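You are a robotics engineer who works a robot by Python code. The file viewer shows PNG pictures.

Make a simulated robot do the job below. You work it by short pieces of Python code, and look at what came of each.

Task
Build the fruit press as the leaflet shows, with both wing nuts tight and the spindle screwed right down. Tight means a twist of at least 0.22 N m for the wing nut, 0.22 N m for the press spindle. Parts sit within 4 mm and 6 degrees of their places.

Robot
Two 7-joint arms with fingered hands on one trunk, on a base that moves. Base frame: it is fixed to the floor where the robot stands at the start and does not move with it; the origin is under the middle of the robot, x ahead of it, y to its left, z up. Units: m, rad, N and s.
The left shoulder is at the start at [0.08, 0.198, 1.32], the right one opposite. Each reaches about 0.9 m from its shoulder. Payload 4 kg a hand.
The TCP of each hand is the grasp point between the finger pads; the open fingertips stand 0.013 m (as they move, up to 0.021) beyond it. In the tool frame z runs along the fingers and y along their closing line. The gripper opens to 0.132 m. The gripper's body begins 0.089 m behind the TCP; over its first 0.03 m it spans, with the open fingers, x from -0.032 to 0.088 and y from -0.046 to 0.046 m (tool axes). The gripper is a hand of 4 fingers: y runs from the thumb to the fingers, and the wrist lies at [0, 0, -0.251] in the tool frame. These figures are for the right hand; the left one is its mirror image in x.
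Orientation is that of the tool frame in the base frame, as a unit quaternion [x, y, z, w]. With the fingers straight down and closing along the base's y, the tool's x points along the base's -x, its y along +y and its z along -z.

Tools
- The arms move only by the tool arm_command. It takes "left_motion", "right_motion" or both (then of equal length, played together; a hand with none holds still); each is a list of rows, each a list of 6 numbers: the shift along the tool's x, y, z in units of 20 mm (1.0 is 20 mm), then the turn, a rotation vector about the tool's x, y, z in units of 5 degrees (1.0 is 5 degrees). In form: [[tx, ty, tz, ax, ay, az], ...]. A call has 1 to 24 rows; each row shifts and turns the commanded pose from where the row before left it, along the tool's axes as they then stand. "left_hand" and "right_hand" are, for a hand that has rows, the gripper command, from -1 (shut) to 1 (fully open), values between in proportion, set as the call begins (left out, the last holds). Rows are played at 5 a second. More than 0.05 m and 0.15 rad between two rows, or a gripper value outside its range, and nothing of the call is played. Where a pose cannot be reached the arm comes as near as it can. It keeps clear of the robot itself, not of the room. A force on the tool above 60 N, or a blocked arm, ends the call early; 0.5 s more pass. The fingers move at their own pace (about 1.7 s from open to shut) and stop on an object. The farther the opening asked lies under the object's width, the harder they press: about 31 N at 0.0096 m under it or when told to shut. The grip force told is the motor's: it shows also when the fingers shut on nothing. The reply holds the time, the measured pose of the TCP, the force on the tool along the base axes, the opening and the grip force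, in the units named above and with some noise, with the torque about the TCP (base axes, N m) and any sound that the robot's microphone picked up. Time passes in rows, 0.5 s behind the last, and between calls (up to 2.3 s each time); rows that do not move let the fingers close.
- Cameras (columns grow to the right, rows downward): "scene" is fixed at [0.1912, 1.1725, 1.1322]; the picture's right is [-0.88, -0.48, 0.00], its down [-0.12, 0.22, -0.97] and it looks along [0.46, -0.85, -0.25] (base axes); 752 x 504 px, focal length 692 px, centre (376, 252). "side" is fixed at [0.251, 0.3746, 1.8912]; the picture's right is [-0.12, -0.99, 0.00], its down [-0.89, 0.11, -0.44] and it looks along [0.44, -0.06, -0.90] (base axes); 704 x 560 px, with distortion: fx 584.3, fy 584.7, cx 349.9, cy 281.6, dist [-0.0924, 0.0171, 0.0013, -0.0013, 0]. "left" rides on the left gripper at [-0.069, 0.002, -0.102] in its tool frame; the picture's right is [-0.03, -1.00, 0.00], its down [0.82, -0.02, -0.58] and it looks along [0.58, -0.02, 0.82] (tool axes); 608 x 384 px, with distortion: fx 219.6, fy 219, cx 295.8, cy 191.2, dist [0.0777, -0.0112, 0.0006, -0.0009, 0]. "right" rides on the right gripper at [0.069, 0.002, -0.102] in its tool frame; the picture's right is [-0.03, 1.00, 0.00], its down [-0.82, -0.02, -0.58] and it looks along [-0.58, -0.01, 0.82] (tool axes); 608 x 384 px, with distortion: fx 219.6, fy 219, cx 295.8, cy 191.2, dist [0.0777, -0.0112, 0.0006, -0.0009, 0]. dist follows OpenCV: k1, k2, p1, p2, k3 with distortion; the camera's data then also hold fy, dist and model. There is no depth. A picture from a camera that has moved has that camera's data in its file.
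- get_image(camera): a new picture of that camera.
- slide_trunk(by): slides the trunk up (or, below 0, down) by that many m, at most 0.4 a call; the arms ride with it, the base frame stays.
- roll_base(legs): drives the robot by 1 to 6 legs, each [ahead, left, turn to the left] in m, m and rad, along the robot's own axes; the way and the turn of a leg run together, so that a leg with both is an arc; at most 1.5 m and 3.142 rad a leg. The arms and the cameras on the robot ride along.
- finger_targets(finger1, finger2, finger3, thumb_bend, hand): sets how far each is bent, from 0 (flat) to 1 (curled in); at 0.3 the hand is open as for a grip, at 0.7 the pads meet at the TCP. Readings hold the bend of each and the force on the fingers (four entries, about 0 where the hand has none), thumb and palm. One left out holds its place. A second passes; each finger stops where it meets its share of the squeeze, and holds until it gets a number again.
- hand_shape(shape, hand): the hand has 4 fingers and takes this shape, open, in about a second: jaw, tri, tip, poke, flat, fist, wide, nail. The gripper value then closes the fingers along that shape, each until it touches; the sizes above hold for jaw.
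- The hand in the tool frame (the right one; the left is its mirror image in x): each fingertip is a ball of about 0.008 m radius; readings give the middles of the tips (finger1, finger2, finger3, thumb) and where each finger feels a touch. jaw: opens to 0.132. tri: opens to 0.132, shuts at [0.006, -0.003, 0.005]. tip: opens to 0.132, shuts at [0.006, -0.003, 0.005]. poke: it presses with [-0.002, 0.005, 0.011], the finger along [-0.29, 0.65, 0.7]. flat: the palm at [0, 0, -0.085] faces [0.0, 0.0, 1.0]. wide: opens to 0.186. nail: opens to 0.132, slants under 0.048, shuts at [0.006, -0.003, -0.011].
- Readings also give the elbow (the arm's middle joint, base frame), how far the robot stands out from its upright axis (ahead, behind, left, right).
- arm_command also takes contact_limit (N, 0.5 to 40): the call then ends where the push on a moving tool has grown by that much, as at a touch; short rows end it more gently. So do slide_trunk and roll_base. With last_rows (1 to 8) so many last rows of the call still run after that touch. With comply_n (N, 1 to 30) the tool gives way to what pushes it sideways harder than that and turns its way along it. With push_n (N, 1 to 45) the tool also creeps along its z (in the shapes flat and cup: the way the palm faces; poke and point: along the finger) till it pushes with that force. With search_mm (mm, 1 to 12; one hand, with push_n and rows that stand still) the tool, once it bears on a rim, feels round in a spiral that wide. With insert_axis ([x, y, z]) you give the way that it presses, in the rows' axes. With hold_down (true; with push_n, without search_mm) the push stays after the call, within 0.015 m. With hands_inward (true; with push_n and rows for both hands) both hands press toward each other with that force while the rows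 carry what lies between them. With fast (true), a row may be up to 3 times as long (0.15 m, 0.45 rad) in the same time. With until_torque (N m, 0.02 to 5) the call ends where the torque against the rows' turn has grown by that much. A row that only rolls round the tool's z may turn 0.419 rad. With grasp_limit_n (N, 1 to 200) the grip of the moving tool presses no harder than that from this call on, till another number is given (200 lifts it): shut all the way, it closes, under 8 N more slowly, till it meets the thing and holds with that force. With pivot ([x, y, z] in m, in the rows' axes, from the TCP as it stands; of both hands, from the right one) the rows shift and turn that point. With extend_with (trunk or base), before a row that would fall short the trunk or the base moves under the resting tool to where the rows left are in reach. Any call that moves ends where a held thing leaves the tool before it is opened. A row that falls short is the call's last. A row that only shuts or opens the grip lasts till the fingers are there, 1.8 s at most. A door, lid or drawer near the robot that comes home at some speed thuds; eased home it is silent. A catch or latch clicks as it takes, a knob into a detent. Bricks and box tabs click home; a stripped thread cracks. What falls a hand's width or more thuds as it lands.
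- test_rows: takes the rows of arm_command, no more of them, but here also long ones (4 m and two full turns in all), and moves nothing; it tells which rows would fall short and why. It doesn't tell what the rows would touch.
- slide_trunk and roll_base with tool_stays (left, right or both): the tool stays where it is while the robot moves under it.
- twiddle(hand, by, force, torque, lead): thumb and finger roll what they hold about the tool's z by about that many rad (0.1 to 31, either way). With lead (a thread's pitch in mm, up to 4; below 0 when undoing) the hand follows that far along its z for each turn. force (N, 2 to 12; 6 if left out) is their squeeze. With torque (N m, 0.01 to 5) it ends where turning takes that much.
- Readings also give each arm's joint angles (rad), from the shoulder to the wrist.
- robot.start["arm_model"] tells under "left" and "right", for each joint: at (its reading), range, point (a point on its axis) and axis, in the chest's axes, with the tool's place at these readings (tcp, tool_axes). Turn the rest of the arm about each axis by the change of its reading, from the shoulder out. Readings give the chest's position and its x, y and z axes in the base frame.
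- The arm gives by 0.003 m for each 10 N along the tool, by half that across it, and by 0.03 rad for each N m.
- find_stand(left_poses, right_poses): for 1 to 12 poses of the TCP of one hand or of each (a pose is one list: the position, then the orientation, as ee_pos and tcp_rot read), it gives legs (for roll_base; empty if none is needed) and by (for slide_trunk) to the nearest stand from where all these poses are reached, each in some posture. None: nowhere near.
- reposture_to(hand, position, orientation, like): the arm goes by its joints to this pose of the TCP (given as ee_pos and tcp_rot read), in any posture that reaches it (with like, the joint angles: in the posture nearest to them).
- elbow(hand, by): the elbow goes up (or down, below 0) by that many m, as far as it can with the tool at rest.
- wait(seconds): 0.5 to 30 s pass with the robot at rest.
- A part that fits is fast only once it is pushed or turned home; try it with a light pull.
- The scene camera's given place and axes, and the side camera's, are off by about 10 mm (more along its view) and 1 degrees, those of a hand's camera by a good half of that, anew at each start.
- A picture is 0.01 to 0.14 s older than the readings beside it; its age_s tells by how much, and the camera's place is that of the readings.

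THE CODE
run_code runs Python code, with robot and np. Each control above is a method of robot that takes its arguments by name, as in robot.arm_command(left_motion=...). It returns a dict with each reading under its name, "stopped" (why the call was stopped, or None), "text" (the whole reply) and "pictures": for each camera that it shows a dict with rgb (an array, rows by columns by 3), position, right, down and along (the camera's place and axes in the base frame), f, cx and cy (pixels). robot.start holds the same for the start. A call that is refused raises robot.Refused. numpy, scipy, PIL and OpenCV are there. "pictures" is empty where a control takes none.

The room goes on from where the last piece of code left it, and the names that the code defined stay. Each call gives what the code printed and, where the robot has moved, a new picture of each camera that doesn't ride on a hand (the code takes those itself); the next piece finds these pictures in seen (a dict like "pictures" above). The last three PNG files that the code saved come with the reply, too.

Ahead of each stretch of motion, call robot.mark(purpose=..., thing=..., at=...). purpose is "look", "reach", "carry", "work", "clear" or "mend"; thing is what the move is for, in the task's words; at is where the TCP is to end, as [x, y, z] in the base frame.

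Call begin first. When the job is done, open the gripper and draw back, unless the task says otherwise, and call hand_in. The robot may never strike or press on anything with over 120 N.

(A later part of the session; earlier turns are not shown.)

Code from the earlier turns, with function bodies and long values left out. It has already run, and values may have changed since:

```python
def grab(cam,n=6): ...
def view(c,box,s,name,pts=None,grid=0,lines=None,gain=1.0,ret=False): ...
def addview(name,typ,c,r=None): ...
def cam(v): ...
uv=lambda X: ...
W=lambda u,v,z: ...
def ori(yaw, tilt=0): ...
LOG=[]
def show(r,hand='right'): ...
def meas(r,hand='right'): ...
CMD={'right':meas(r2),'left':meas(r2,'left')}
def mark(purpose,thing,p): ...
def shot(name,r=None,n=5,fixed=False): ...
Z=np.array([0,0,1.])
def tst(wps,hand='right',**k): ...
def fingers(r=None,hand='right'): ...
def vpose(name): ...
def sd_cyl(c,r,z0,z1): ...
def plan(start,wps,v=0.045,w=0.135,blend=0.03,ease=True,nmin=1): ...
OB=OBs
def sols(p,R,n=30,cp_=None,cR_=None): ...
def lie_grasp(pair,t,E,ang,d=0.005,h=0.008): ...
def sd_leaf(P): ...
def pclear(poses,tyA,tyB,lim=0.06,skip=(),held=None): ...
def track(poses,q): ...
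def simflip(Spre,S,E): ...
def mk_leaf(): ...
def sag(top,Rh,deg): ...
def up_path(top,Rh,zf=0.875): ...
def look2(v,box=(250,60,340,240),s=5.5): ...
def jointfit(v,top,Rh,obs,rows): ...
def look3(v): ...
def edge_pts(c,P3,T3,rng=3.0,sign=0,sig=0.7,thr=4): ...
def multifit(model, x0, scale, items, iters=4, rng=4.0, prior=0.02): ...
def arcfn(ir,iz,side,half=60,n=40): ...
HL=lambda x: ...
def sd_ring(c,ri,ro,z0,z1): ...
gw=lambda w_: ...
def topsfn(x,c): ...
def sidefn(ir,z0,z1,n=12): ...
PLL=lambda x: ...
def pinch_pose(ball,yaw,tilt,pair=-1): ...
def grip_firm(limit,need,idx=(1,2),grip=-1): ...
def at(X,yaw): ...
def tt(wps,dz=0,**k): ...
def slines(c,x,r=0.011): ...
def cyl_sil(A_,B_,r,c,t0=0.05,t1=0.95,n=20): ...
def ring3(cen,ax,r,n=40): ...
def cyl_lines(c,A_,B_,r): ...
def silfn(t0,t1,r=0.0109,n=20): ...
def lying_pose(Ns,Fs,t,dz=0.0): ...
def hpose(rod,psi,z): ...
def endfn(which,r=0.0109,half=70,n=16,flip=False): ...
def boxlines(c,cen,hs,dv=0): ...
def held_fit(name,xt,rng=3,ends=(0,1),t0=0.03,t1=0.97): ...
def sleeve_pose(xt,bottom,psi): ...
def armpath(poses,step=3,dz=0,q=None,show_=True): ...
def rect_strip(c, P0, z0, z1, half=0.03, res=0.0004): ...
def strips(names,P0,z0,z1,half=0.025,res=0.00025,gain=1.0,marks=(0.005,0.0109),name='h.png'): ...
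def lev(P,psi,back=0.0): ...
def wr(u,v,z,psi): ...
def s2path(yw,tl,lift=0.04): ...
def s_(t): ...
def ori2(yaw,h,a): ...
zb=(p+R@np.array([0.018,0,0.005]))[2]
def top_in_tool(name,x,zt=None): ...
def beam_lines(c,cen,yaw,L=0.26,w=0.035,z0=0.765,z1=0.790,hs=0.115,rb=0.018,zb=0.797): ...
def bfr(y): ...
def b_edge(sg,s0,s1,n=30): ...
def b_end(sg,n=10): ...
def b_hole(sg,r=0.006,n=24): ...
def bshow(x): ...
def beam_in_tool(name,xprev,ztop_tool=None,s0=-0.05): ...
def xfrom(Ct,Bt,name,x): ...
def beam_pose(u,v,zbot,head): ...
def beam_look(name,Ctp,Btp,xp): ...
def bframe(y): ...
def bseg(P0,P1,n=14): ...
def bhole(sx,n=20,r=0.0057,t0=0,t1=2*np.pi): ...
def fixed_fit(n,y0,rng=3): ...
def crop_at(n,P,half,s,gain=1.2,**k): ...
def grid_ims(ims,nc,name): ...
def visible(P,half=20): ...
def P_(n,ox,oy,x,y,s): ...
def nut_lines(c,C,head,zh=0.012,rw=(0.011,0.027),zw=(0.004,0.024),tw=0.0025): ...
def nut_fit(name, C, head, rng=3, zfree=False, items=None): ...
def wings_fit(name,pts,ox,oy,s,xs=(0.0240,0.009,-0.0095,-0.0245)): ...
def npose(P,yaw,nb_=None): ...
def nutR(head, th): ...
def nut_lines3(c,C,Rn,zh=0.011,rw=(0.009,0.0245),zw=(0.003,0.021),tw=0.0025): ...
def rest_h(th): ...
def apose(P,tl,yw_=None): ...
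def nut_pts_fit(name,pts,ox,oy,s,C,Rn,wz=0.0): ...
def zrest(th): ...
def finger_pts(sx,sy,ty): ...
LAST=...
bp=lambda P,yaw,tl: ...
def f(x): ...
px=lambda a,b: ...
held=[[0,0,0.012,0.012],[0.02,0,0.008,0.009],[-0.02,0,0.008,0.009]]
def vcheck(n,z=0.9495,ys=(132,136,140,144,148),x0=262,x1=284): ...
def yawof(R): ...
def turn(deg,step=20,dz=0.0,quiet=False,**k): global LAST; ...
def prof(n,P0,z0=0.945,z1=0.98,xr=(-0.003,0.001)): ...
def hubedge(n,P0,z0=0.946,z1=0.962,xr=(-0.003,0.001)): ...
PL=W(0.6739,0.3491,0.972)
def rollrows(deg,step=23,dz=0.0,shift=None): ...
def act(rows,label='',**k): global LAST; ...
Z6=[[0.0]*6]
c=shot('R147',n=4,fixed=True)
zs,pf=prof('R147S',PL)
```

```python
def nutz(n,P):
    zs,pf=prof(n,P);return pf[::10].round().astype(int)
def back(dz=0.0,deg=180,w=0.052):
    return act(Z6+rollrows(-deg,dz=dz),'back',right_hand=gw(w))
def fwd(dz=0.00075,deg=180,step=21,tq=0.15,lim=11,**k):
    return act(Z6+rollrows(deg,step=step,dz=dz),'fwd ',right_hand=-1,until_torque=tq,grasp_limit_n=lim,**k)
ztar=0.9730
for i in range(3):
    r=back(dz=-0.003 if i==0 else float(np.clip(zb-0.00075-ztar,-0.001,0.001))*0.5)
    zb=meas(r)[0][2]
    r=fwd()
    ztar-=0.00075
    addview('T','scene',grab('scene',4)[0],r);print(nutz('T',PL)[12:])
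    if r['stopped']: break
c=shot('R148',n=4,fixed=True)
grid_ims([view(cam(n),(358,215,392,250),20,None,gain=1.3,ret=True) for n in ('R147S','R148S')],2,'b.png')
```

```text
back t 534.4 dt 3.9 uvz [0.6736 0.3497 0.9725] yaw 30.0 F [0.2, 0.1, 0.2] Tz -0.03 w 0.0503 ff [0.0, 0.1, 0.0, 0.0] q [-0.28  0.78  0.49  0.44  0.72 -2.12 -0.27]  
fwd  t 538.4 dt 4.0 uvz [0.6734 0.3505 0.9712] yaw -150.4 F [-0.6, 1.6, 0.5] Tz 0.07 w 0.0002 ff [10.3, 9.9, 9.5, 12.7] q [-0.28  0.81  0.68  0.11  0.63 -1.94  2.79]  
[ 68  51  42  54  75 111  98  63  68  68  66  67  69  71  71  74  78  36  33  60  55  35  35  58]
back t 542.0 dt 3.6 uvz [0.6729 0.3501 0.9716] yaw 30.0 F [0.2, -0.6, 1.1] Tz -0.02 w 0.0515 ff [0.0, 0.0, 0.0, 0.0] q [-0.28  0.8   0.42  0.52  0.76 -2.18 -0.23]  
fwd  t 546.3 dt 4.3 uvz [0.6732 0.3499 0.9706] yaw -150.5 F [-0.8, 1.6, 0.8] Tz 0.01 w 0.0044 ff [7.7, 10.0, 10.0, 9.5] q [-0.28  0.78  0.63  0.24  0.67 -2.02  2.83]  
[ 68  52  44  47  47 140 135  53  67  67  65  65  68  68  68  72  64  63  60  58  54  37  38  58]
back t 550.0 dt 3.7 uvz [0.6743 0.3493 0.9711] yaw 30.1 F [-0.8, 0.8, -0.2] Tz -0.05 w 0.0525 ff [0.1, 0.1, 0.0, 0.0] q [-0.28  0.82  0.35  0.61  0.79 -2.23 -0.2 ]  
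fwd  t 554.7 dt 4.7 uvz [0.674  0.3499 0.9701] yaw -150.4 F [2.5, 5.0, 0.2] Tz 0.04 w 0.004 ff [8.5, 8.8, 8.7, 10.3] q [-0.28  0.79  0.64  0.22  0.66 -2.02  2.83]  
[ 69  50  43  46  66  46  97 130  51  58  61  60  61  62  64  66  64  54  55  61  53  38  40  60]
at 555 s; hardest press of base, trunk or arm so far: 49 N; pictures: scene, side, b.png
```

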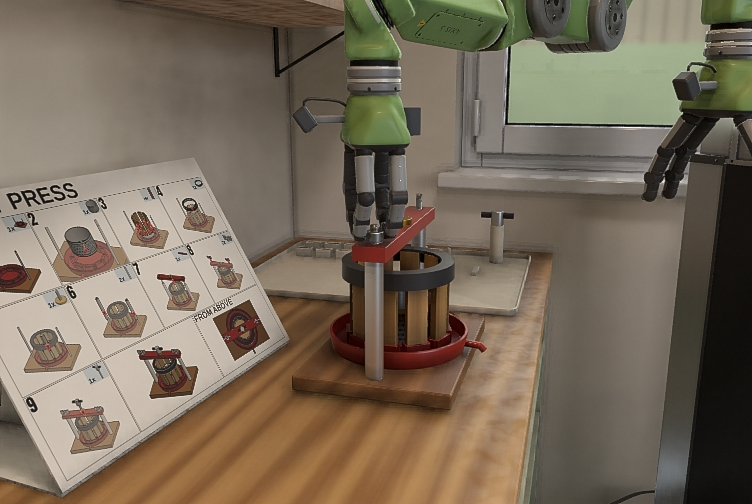

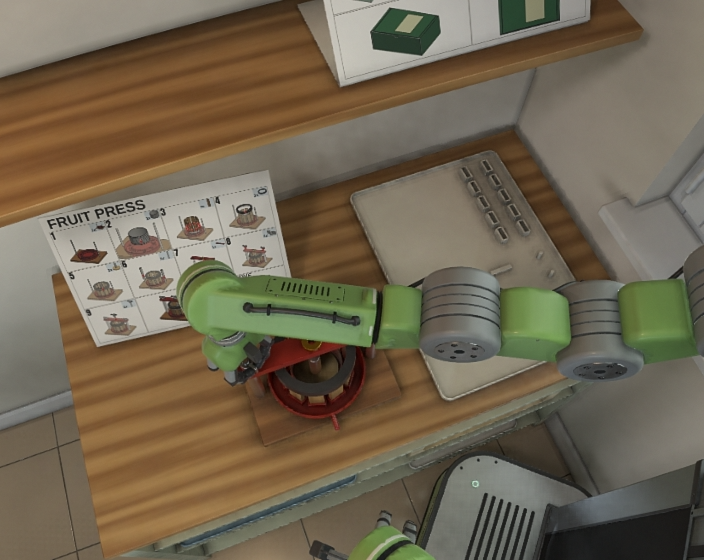

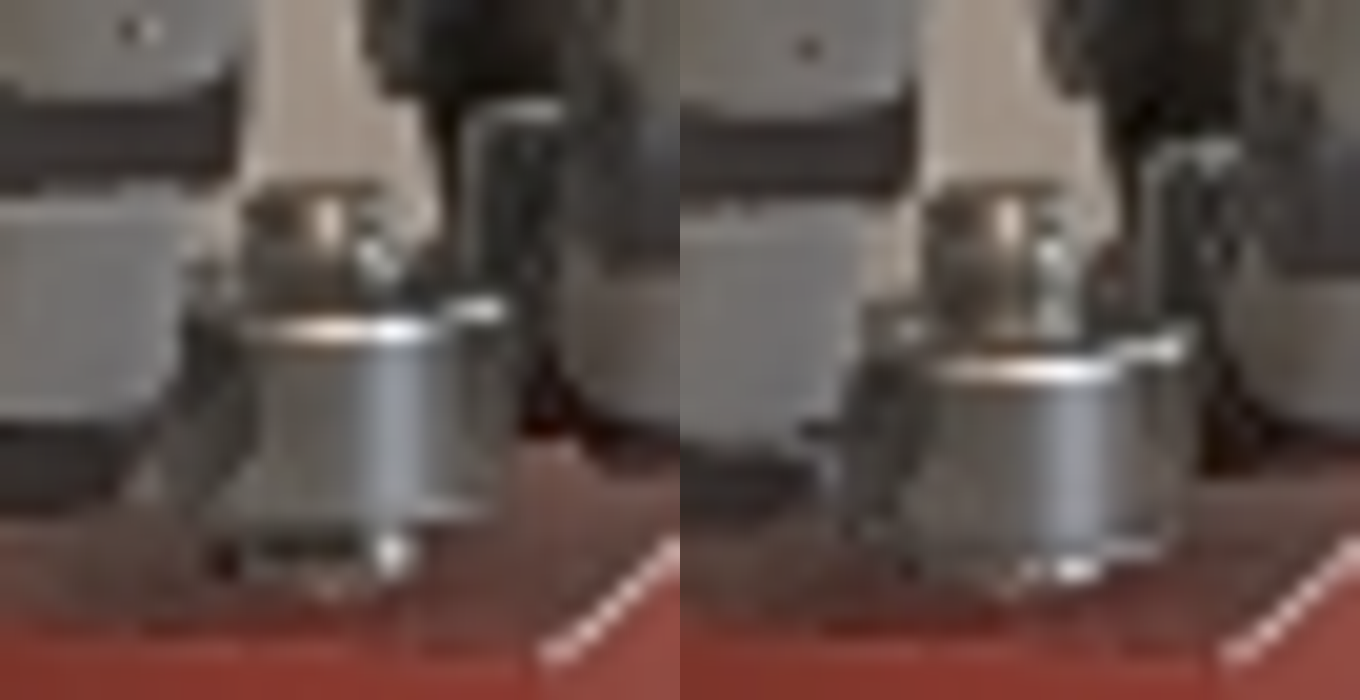

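```python
for i,st in enumerate((21,15)):
    r=back(dz=0.0)
    r=fwd(step=st,tq=0.14)
    addview('T','scene',grab('scene',4)[0],r);print(nutz('T',PL)[12:])
    if r['stopped']: break
c=shot('R149',n=4,fixed=True)
grid_ims([view(cam(n),(358,215,392,250),20,None,gain=1.3,ret=True) for n in ('R148S','R149S')],2,'b.png')
```

```text
back t 559.2 dt 4.5 uvz [0.6719 0.3489 0.9706] yaw 30.1 F [0.1, 0.2, 0.1] Tz 0.0 w 0.0519 ff [0.0, 0.0, 0.0, 0.0] q [-0.28  0.83  0.31  0.66  0.81 -2.26 -0.18]  
fwd  t 563.5 dt 4.3 uvz [0.6738 0.3509 0.9693] yaw -150.4 F [0.4, 2.4, 1.1] Tz 0.04 w 0.0011 ff [9.9, 9.9, 9.9, 11.8] q [-0.28  0.79  0.62  0.24  0.67 -2.02  2.83]  
[ 68  50  43  49  69  49  76 116  78  59  61  63  62  62  63  66  63  51  36  61  84  39  40  61]
back t 567.2 dt 3.7 uvz [0.6728 0.3495 0.9683] yaw 30.1 F [0.5, 0.1, -1.0] Tz -0.01 w 0.0513 ff [0.0, 0.0, 0.0, 0.1] q [-0.28  0.84  0.29  0.67  0.8  -2.26 -0.18]  
fwd  t 572.0 dt 4.8 uvz [0.6728 0.3498 0.9691] yaw -150.4 F [0.4, 3.7, 0.5] Tz 0.0 w 0.0 ff [10.6, 10.1, 10.2, 12.5] q [-0.28  0.78  0.63  0.25  0.68 -2.04  2.84]  
[ 71  52  44  49  69  67  37  92 169  59  50  62  60  60  62  64  59  47  40  39  44  56  56  63]
at 572 s; hardest press of base, trunk or arm so far: 49 N; pictures: scene, side, b.png
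```

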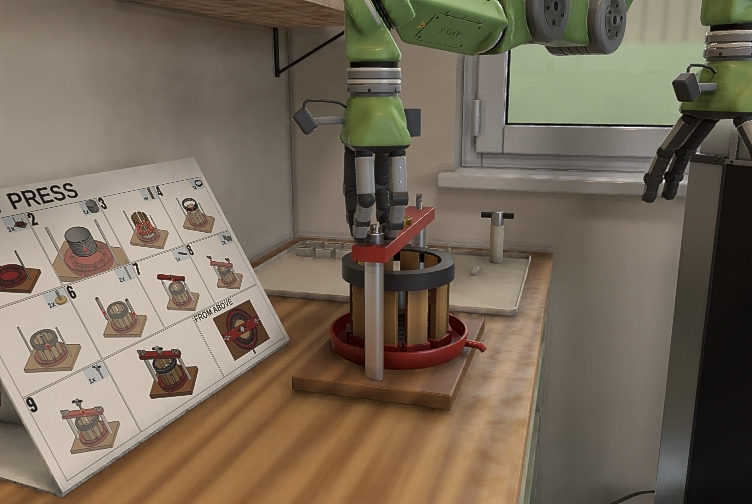

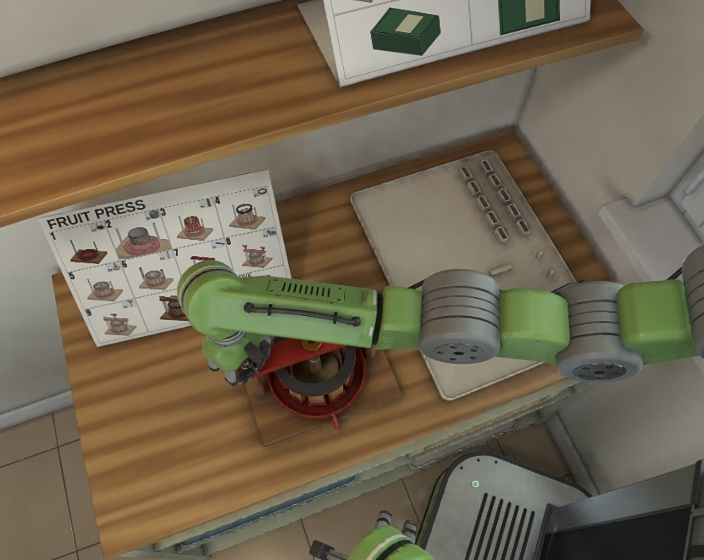

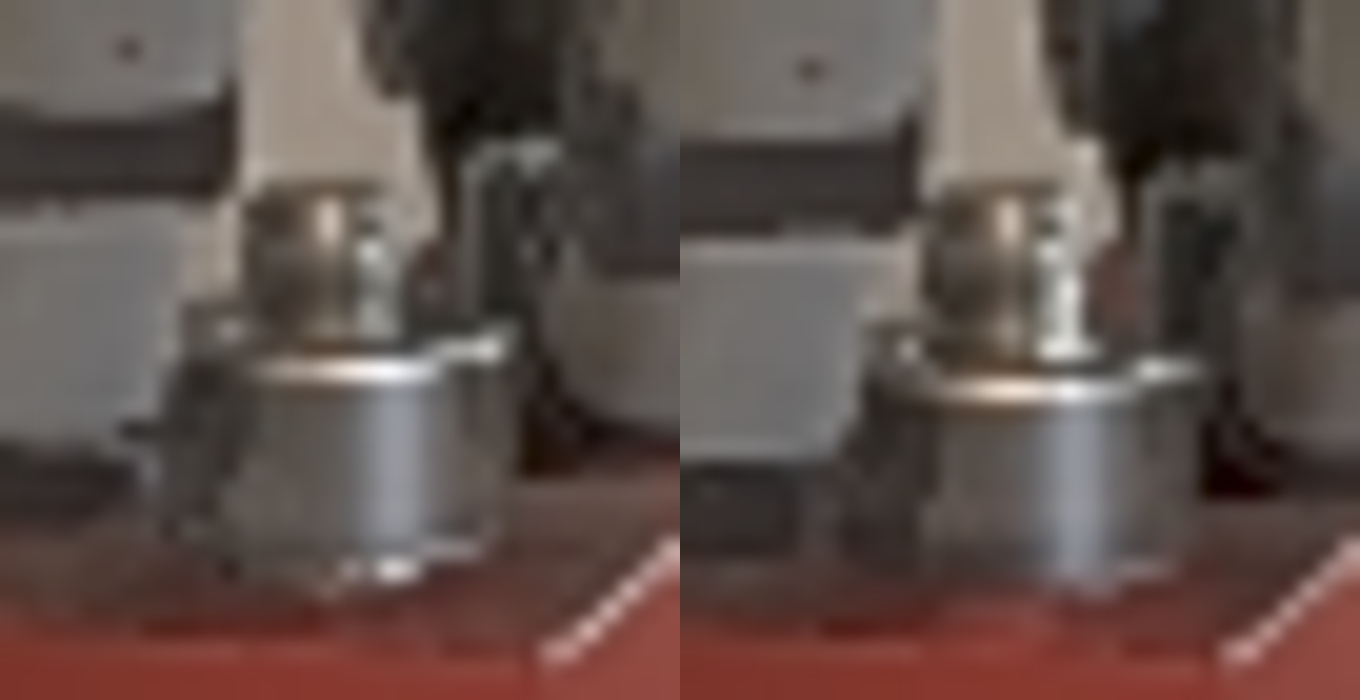

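```python
for i in range(2):
    r=back(dz=0.0)
    r=fwd(step=11,tq=0.14,dz=0.0005)
    addview('T','scene',grab('scene',4)[0],r);print(nutz('T',PL)[12:])
    if r['stopped']: break
c=shot('R150',n=4,fixed=True)
grid_ims([view(cam(n),(358,215,392,250),20,None,gain=1.3,ret=True) for n in ('R149S','R150S')],2,'b.png')
print(r['text'][:300]);fingers()
```

```text
back t 576.5 dt 4.5 uvz [0.6726 0.3495 0.9695] yaw 30.1 F [-0.1, -0.1, 0.1] Tz 0.01 w 0.0515 ff [0.1, 0.1, 0.0, 0.0] q [-0.28  0.82  0.35  0.62  0.8  -2.24 -0.19]  
fwd  t 582.5 dt 6.0 uvz [0.6732 0.3509 0.9674] yaw -150.5 F [-0.3, 1.8, 0.3] Tz 0.07 w 0.0035 ff [8.6, 8.9, 9.3, 10.3] q [-0.28  0.79  0.64  0.23  0.68 -2.04  2.84]  
[ 69  53  46  50  65  58  44  30  61 149  75  49  64  62  63  65  63  50  44  43  45  53  57  64]
back t 586.1 dt 3.6 uvz [0.6722 0.3503 0.9694] yaw 30.1 F [-1.0, -0.8, -0.9] Tz 0.02 w 0.052 ff [0.0, 0.0, 0.1, 0.0] q [-0.28  0.83  0.32  0.65  0.81 -2.26 -0.18]  
fwd  t 590.3 dt 4.2 uvz [0.6718 0.3518 0.9684] yaw -35.5 F [-0.6, 2.3, 0.5] Tz -0.05 w 0.0045 ff [10.6, 9.4, 10.1, 8.0] q [-0.28  0.8   0.46  0.49  0.76 -2.18  0.92] stopped in row 9 (right hand): the torque grew by the amount asked; the commanded pose is now the measured one 
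[53 48 51 52 50 49 65 85 85 73 66 60 55 51 43 34 37 39 38 38 37 36 39 38]
t: 590.3
left_ee_pos: [0.2324, 0.3275, 1.0013]
left_tcp_rot: [-0.501, 0.865, 0.003, 0.003]
left_force: [0.9, 0.2, 0.4]
left_wrist_torque: [-0.02, -0.07, -0.01]
left_width: 0.1319
left_finger_force: 0.0
left_shape: jaw
left_bend: [0.3, 0.3, 0.3, 0.3]
left_finger forces: [0.1, 0.0, 0.0, 0.0, 0.1, 0.1]
  bend [0.71, 0.69, 0.71, 0.68] forces [10.6, 9.4, 10.1, 0.0, 8.0, 0.0] tips [[0.0183, 0.0073, 0.0047], [-0.0179, 0.0108, 0.0057], [-0.0176, -0.006, 0.0046], [0.0193, -0.0097, 0.0051]] touch [[0.0175, 0.0019, 0.0044], [-0.0192, 0.0048, 0.0045], [-0.0172, -0.0015, 0.0049], [0.0192, -0.0049, 0.0043]]
at 590 s; hardest press of base, trunk or arm so far: 49 N; pictures: scene, side, b.png
```

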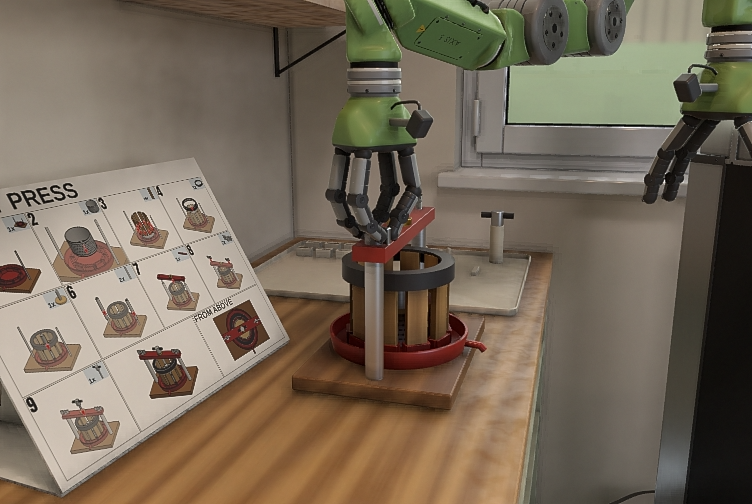

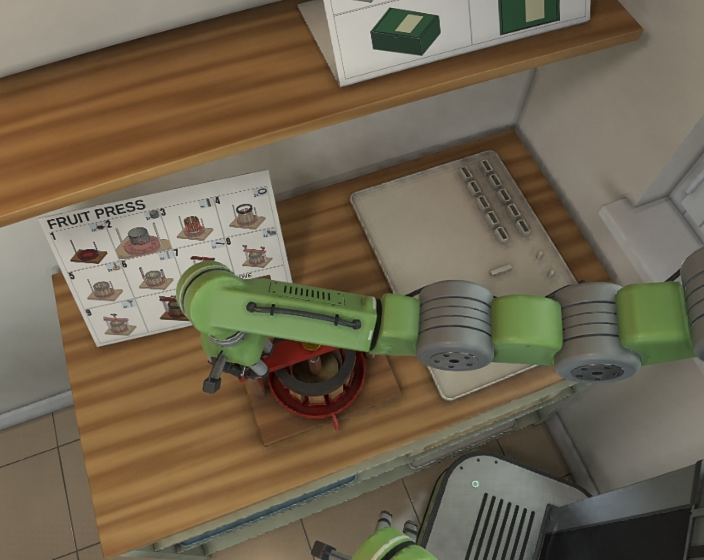

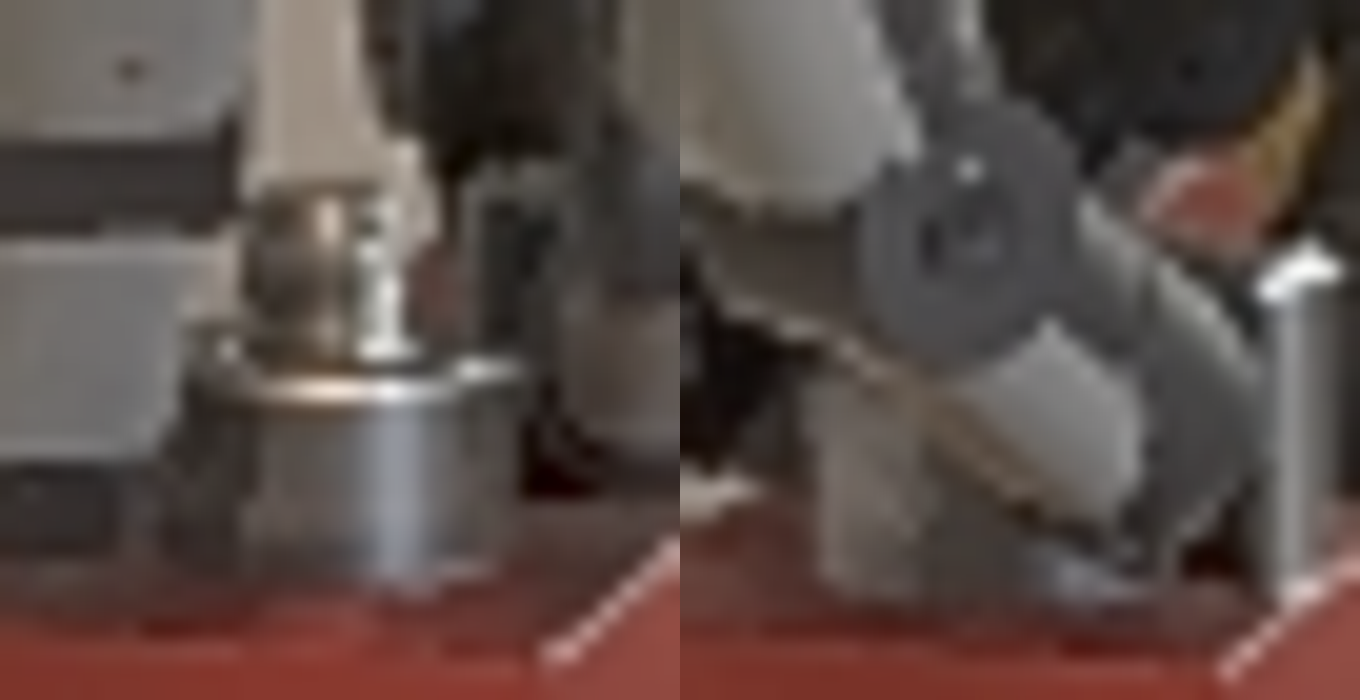

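```python
r=act(Z6+[[0,0,0,0,0,2.2/5]]*22,'tight',right_hand=-1,until_torque=0.35,grasp_limit_n=22)
print(r['right_wrist_torque']);fingers()
c=shot('R151',n=4,fixed=True)
grid_ims([view(cam(n),(230,120,370,250),5,None,gain=1.3,ret=True) for n in ('R150','R151')],2,'a.png')
```

```text
tight t 592.9 dt 2.6 uvz [0.6716 0.3519 0.9681] yaw -45.4 F [0.0, 2.5, 0.2] Tz 0.18 w 0.0044 ff [18.9, 22.5, 18.5, 20.6] q [-0.28  0.8   0.48  0.46  0.75 -2.17  1.08] stopped in row 7 (right hand): the torque grew by the amount asked; the commanded pose is now the measured one 
[0.05, 0.03, 0.18]
  bend [0.71, 0.69, 0.72, 0.68] forces [18.9, 22.5, 18.5, 0.0, 20.6, 0.0] tips [[0.0182, 0.006, 0.0042], [-0.0179, 0.0108, 0.0057], [-0.0181, -0.0046, 0.0035], [0.0184, -0.0105, 0.0039]] touch [[0.018, 0.0009, 0.0036], [-0.0191, 0.0071, 0.0049], [-0.0183, 0.0001, 0.0041], [0.0186, -0.0049, 0.004]]
at 593 s; hardest press of base, trunk or arm so far: 49 N; pictures: scene, side, a.png
```

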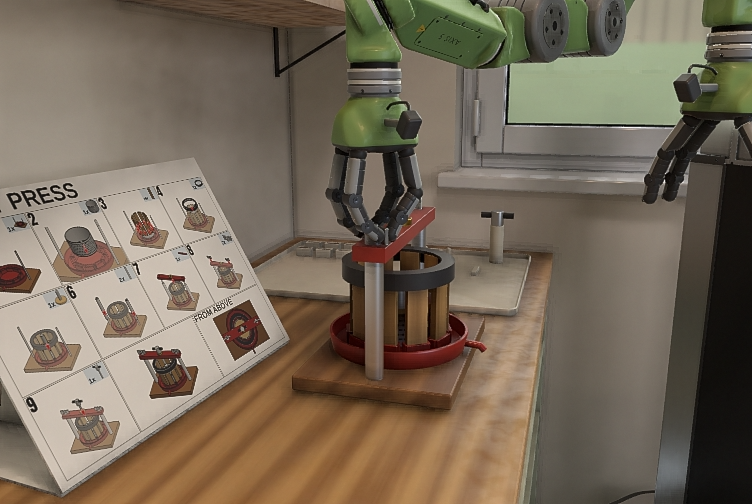

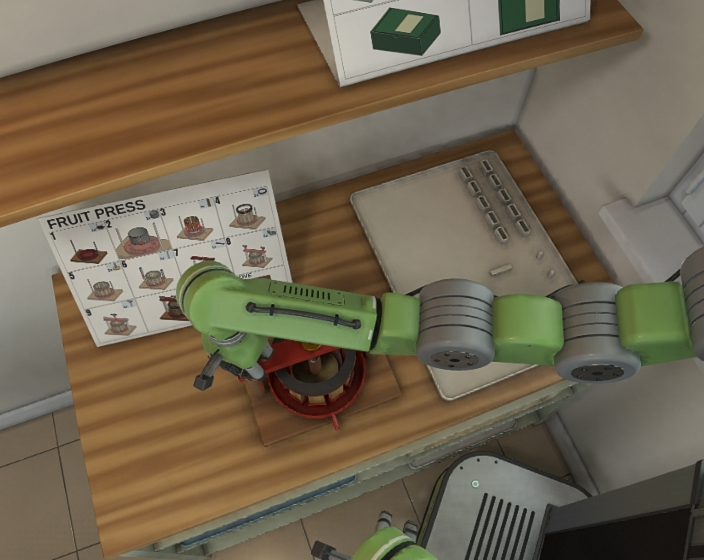

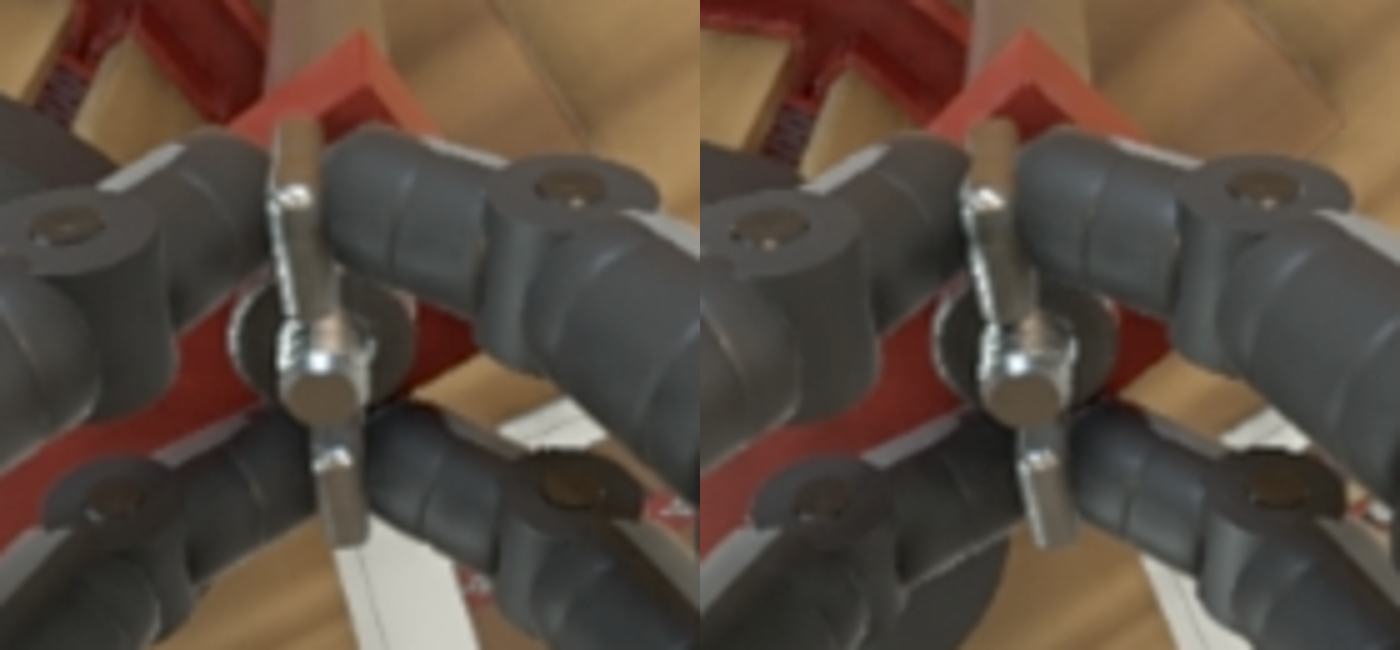

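```python
r=act([[0,0,0,0,0,1.0/5]]*3+Z6*2,'check')
print(r['right_wrist_torque'],{k:v for k,v in r.items() if 'mean' in k or 'sound' in k});fingers()
c=shot('R152',n=4)
grid_ims([view(cam(n),(230,120,370,250),5,None,gain=1.3,ret=True) for n in ('R151','R152')],2,'a.png')
```

```text
check t 593.9 dt 1.0 uvz [0.6718 0.352  0.968 ] yaw -48.1 F [-0.5, 3.8, 0.4] Tz 0.4 w 0.0051 ff [16.5, 25.0, 17.0, 22.1] q [-0.28  0.8   0.49  0.45  0.75 -2.16  1.13]  
[0.01, 0.0, 0.4] {'left_mean force': [0.11, 0.13, 0.06], 'right_mean force': [-0.36, 3.34, 0.18]}
  bend [0.71, 0.68, 0.72, 0.67] forces [16.5, 25.0, 17.0, 0.0, 22.1, 0.0] tips [[0.018, 0.005, 0.0034], [-0.0179, 0.0108, 0.0057], [-0.0181, -0.0046, 0.0035], [0.0177, -0.0112, 0.0045]] touch [[0.0177, -0.0001, 0.0039], [-0.0191, 0.0066, 0.0051], [-0.0183, 0.0, 0.0044], [0.0187, -0.005, 0.0042]]
at 594 s; hardest press of base, trunk or arm so far: 49 N; pictures: scene, side, a.png
```

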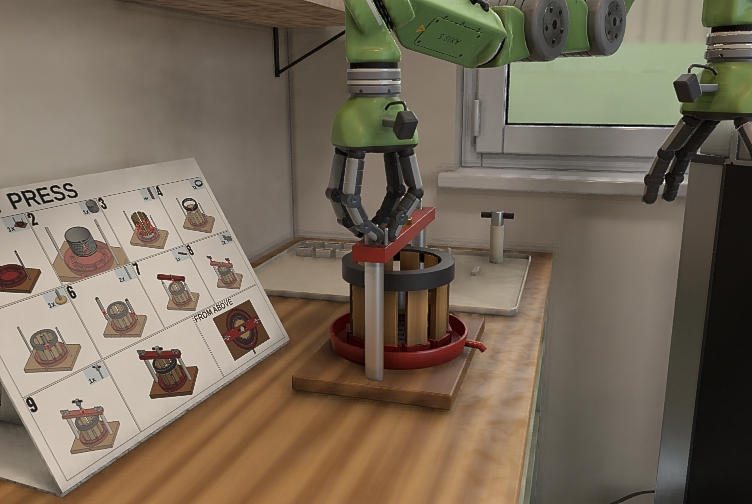

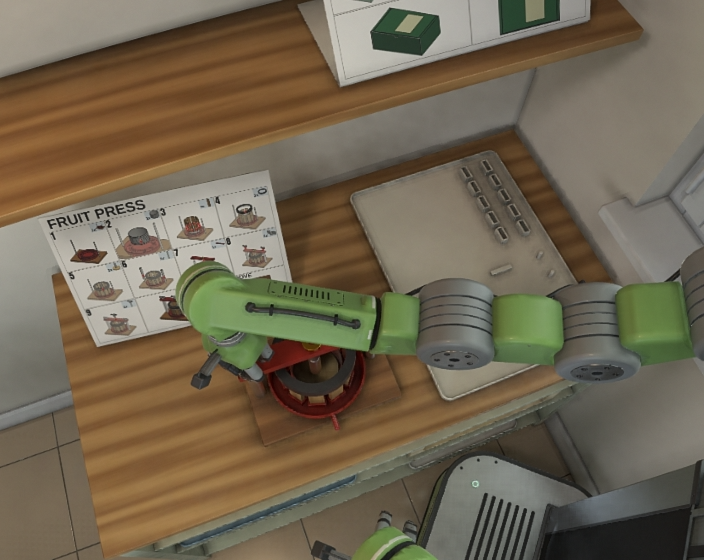

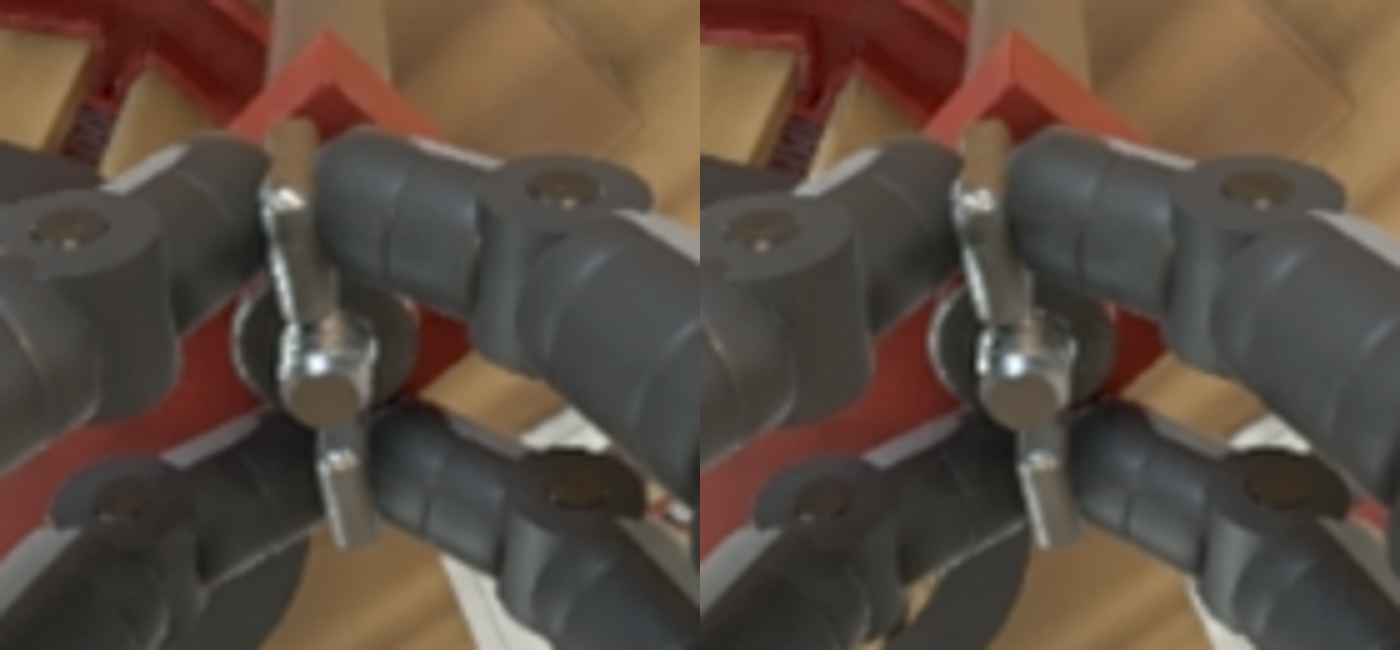

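```python
mark('clear','wing nut',meas(LAST)[0]+0.07*Z)
r=act(Z6,'open',right_hand=gw(0.04),grasp_limit_n=14);fingers()
assert r.get('right_touch') is None and r['right_width']>0.03
r=robot.slide_trunk(by=0.07);LAST=r;LOG.append(r);show(r);print(r['trunk travel left (down, up)'],r['chest position'])
CMD['right']=(meas(r)[0],ori(yawof(meas(r)[1]),0))
c=shot('R153',n=5,fixed=True)
view(c,(200,60,400,220),5,'a.png',gain=1.3)
grid_ims([view(cam('R153S'),(345,205,405,265),12,None,gain=1.3,ret=True),crop_at('R153D',W(0.6908,-0.1508,0.775),25,14)],2,'b.png')
```

```text
open t 595.3 dt 1.4 uvz [0.6717 0.3486 0.9677] yaw -48.8 F [-0.4, -0.2, -0.5] Tz 0.0 w 0.0413 ff [0.0, 0.0, 0.0, 0.0] q [-0.28  0.8   0.49  0.44  0.75 -2.16  1.14]  
  bend [0.58, 0.58, 0.58, 0.57] forces [0.0, 0.0, 0.0, 0.1, 0.0, 0.1] tips [[0.0178, 0.0273, 0.0057], [-0.0187, 0.0274, 0.0048], [-0.0184, -0.0287, 0.005], [0.0179, -0.0281, 0.0053]] touch None
t 596.7 stop None uvz [0.6721 0.3494 1.0373] F [0.2, 0.2, 0.6] T [-0.02, 0.01, -0.01] w 0.0417 g 0.2 q [-0.279, 0.798, 0.48, 0.457, 0.752, -2.162, 1.14]
[-0.815, 0.025] [0.2233, -0.0594, 1.4055]
at 597 s; hardest press of base, trunk or arm so far: 49 N; pictures: scene, side, a.png, b.png
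```

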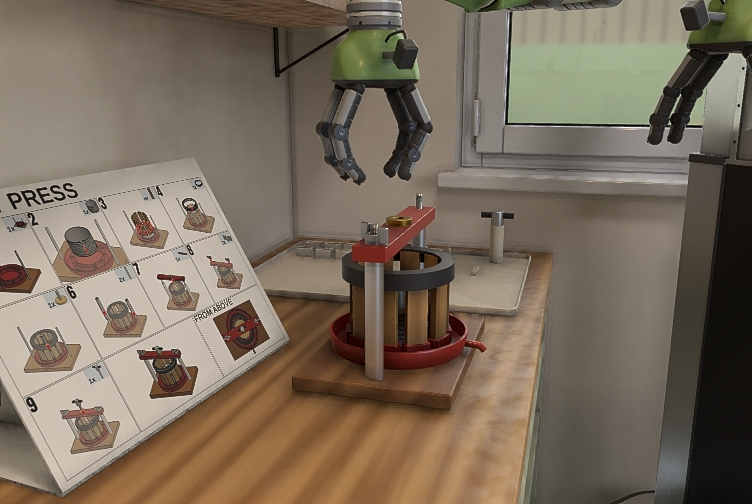

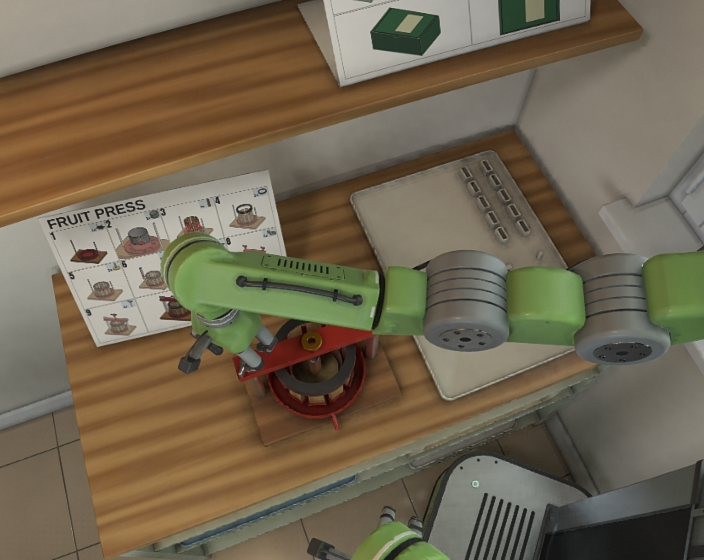

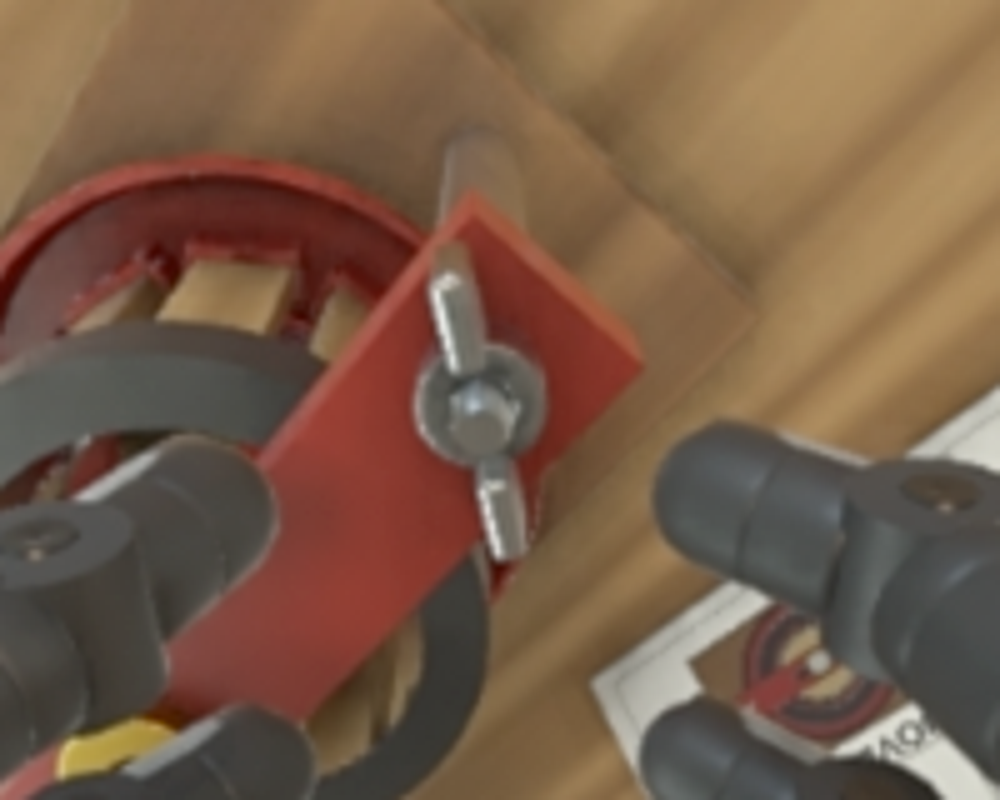

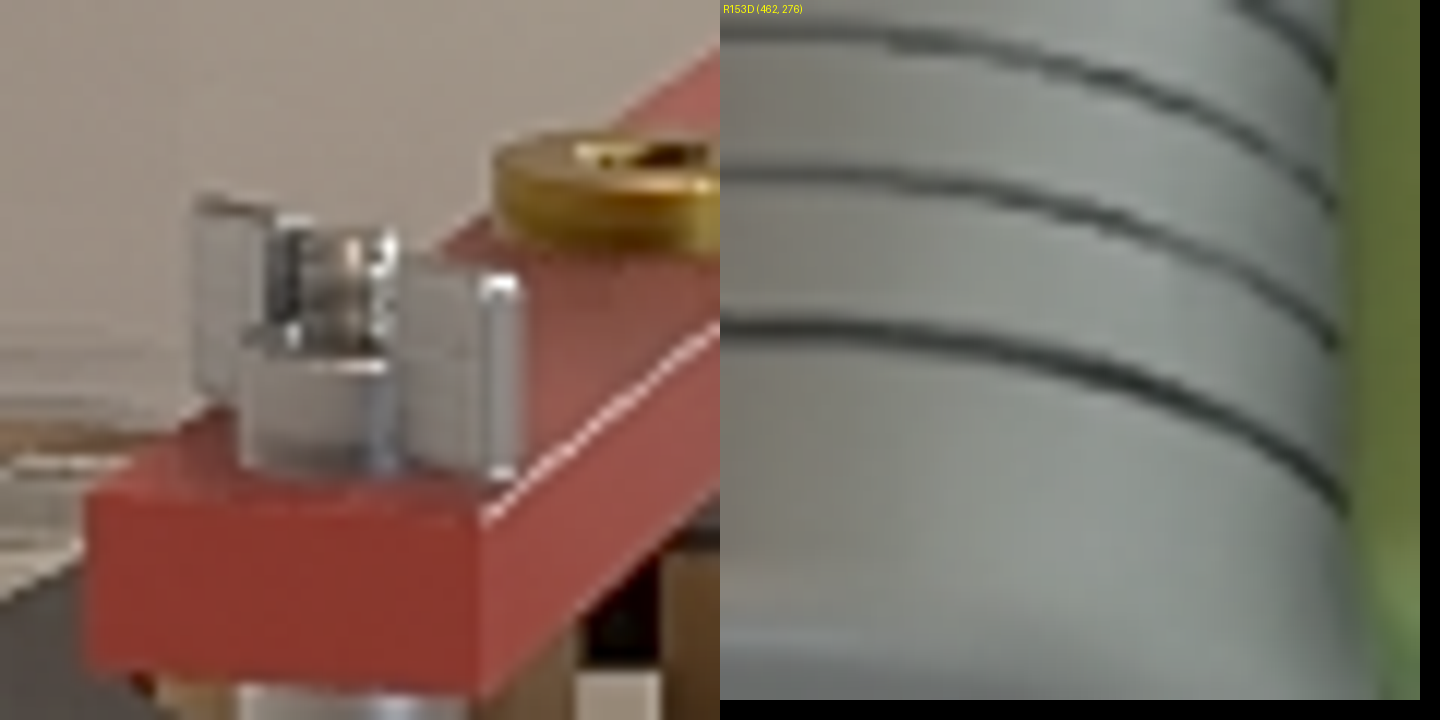

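```python
OB['nutL']=sd_cyl((0.673,0.350),0.0255,0.9495,0.972)
N1=W(0.6908,-0.1508,0.765)
wp=[(W(0.715,0.20,1.035),ori(-38,0)),(W(0.745,0.04,0.99),ori(-22,0)),(W(0.735,-0.09,0.87),ori(-6,0)),(W(0.6908,-0.1508,0.822),ori(3,0))]
ps=plan(CMD['right'],wp,v=0.045,w=0.135,blend=0.05);print(len(ps),tst(wp,v=0.045,blend=0.05),pclear(ps,0.028,0.028,0.05));q1_=armpath(ps,2)
g1=(W(0.6908,-0.1508,0.784),ori(3,0))
wp2=[(W(0.70,-0.145,0.82),ori(12,0)),(W(0.75,-0.06,0.89),ori(60,0)),(W(0.745,0.03,0.985),ori(115,0)),(W(0.70,0.10,1.02),ori(155,0)),npose(W(0.671,0.121,0.983),172)]
ps2=plan(g1,wp2,v=0.045,w=0.14,blend=0.04);print(len(ps2),pclear(ps2[3:],0.008,0.008,0.05,held=held,skip=('nut1',)));q2_=armpath([g1]+ps2,2,q=q1_)
print(robot.start['arm_model']['right']['range'])
```

```text
17 None [(31.8, 'nut1', 'fingerA+1', 1.0), (40.6, 'rodR', 'fingerA-1', 0.37), (44.0, 'trayF', 'fingerA+1', 1.0), (47.1, 'rest1', 'fingerB-1', 1.0), (48.3, 'beam', 'fingerA-1', 0.37), (49.0, 'table', 'fingerA+1', 1.0)]
0 [0.676 0.335 1.037] q [-0.26  0.71  0.57  0.5   0.79 -2.22  1.13] e 0.0 elb [0.53 0.06 1.26] w [0.68 0.33 1.29] [(125, 'shelf'), (186, 'nutL')]
2 [0.694 0.273 1.036] q [-0.18  0.42  0.82  0.63  0.9  -2.39  1.09] e 0.0 elb [0.53 0.02 1.23] w [0.69 0.27 1.29] [(107, 'shelf'), (192, 'nutL')]
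4 [0.716 0.19  1.03 ] q [-0.05  0.14  1.02  0.8   1.01 -2.54  0.96] e 0.0 elb [ 0.53 -0.04  1.2 ] w [0.72 0.19 1.28] [(85, 'shelf'), (192, 'rodR')]
6 [0.732 0.108 1.009] q [ 0.1  -0.08  1.07  0.99  1.06 -2.6   0.72] e 0.0 elb [ 0.51 -0.09  1.17] w [0.73 0.11 1.26] [(69, 'shelf'), (166, 'rodR')]
8 [0.743 0.03  0.977] q [ 0.26 -0.21  0.98  1.21  1.05 -2.58  0.4 ] e 0.0 elb [ 0.49 -0.13  1.14] w [0.74 0.03 1.23] [(60, 'shelf'), (156, 'rodR')]
10 [ 0.739 -0.035  0.921] q [ 0.41 -0.26  0.74  1.41  0.93 -2.42 -0.  ] e 0.0 elb [ 0.46 -0.16  1.11] w [ 0.74 -0.03  1.17] [(83, 'shelf'), (149, 'beam')]
12 [ 0.728 -0.094  0.867] q [ 0.55 -0.29  0.55  1.51  0.79 -2.22 -0.42] e 0.0 elb [ 0.43 -0.18  1.09] w [ 0.73 -0.09  1.12] [(125, 'shelf'), (161, 'beam')]
14 [ 0.704 -0.133  0.836] q [ 0.66 -0.35  0.46  1.58  0.72 -2.1  -0.69] e 0.0 elb [ 0.4  -0.18  1.08] w [ 0.7  -0.13  1.09] [(164, 'shelf'), (172, 'nut1')]
16 [ 0.691 -0.151  0.822] q [ 0.71 -0.37  0.42  1.61  0.68 -2.04 -0.83] e 0.0002 elb [ 0.39 -0.19  1.08] w [ 0.69 -0.15  1.07] [(149, 'spindle'), (157, 'nut1')]
25 [(5.7, 'rodR', 'held', 1.0), (28.2, 'beam', 'held', 1.0), (46.7, 'slR', 'held', 1.0)]
0 [ 0.691 -0.151  0.784] q [ 0.71 -0.32  0.33  1.53  0.6  -1.88 -0.91] e 0.0 elb [ 0.39 -0.19  1.08] w [ 0.69 -0.15  1.04] [(119, 'nut1'), (127, 'spindle')]
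2 [ 0.7   -0.144  0.815] q [ 0.69 -0.33  0.39  1.58  0.67 -2.01 -0.95] e 0.0 elb [ 0.4  -0.19  1.08] w [ 0.7  -0.14  1.07] [(151, 'nut1'), (152, 'spindle')]
4 [ 0.714 -0.122  0.839] q [ 0.63 -0.29  0.43  1.58  0.73 -2.12 -1.08] e 0.0 elb [ 0.41 -0.18  1.08] w [ 0.71 -0.12  1.09] [(155, 'shelf'), (173, 'beam')]
6 [ 0.73  -0.094  0.862] q [ 0.56 -0.23  0.46  1.56  0.79 -2.22 -1.22] e 0.0 elb [ 0.44 -0.18  1.09] w [ 0.73 -0.09  1.11] [(128, 'shelf'), (158, 'beam')]
8 [ 0.744 -0.066  0.886] q [ 0.49 -0.17  0.49  1.53  0.86 -2.33 -1.36] e 0.0 elb [ 0.46 -0.17  1.09] w [ 0.74 -0.07  1.14] [(101, 'shelf'), (150, 'beam')]
10 [ 0.749 -0.04   0.911] q [ 0.43 -0.14  0.52  1.51  0.94 -2.44 -1.49] e 0.0 elb [ 0.47 -0.16  1.1 ] w [ 0.75 -0.04  1.16] [(81, 'shelf'), (148, 'beam')]
12 [ 0.747 -0.015  0.938] q [ 0.37 -0.12  0.58  1.5   1.05 -2.58 -1.59] e 0.0 elb [ 0.48 -0.15  1.1 ] w [ 0.75 -0.01  1.19] [(68, 'shelf'), (150, 'rodR')]
14 [0.746 0.01  0.964] q [ 0.31 -0.1   0.66  1.46  1.17 -2.72 -1.69] e 0.0 elb [ 0.49 -0.13  1.12] w [0.75 0.01 1.22] [(60, 'shelf'), (155, 'rodR')]
16 [0.739 0.035 0.985] q [ 0.25 -0.09  0.73  1.41  1.28 -2.85 -1.78] e 0.0 elb [ 0.5  -0.12  1.13] w [0.74 0.04 1.24] [(63, 'shelf'), (160, 'rodR')]
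18 [0.723 0.064 1.002] q [ 0.17 -0.14  0.89  1.31  1.3  -2.86 -1.96] e 0.0 elb [ 0.5  -0.11  1.14] w [0.72 0.06 1.25] [(78, 'shelf'), (163, 'rodR')]
20 [0.706 0.09  1.015] q [ 0.09 -0.16  1.    1.22  1.3  -2.86 -2.16] e 0.0 elb [ 0.49 -0.1   1.15] w [0.71 0.09 1.27] [(95, 'shelf'), (168, 'rodR')]
22 [0.687 0.11  1.012] q [ 0.02 -0.15  0.97  1.24  1.3  -2.86 -2.31] e 0.0 elb [ 0.49 -0.1   1.15] w [0.69 0.11 1.26] [(114, 'shelf'), (161, 'rodR')]
24 [0.674 0.119 1.004] q [-0.02 -0.13  0.9   1.29  1.3  -2.86 -2.41] e 0.0001 elb [ 0.48 -0.09  1.14] w [0.67 0.12 1.26] [(127, 'shelf'), (153, 'rodR')]
25 [0.671 0.122 1.002] q [-0.03 -0.13  0.88  1.3   1.29 -2.86 -2.43] e 0.0001 elb [ 0.48 -0.09  1.14] w [0.67 0.12 1.25] [(130, 'shelf'), (151, 'rodR')]
[[-1.8675, 1.8675], [-1.15192, 2.16421], [-0.45379, 1.65806], [0.03491, 2.56563], [-2.86234, 2.86234], [-2.86234, 2.86234], [-3.00197, 3.00197]]
at 597 s; hardest press of base, trunk or arm so far: 49 N; pictures: scene, side
```

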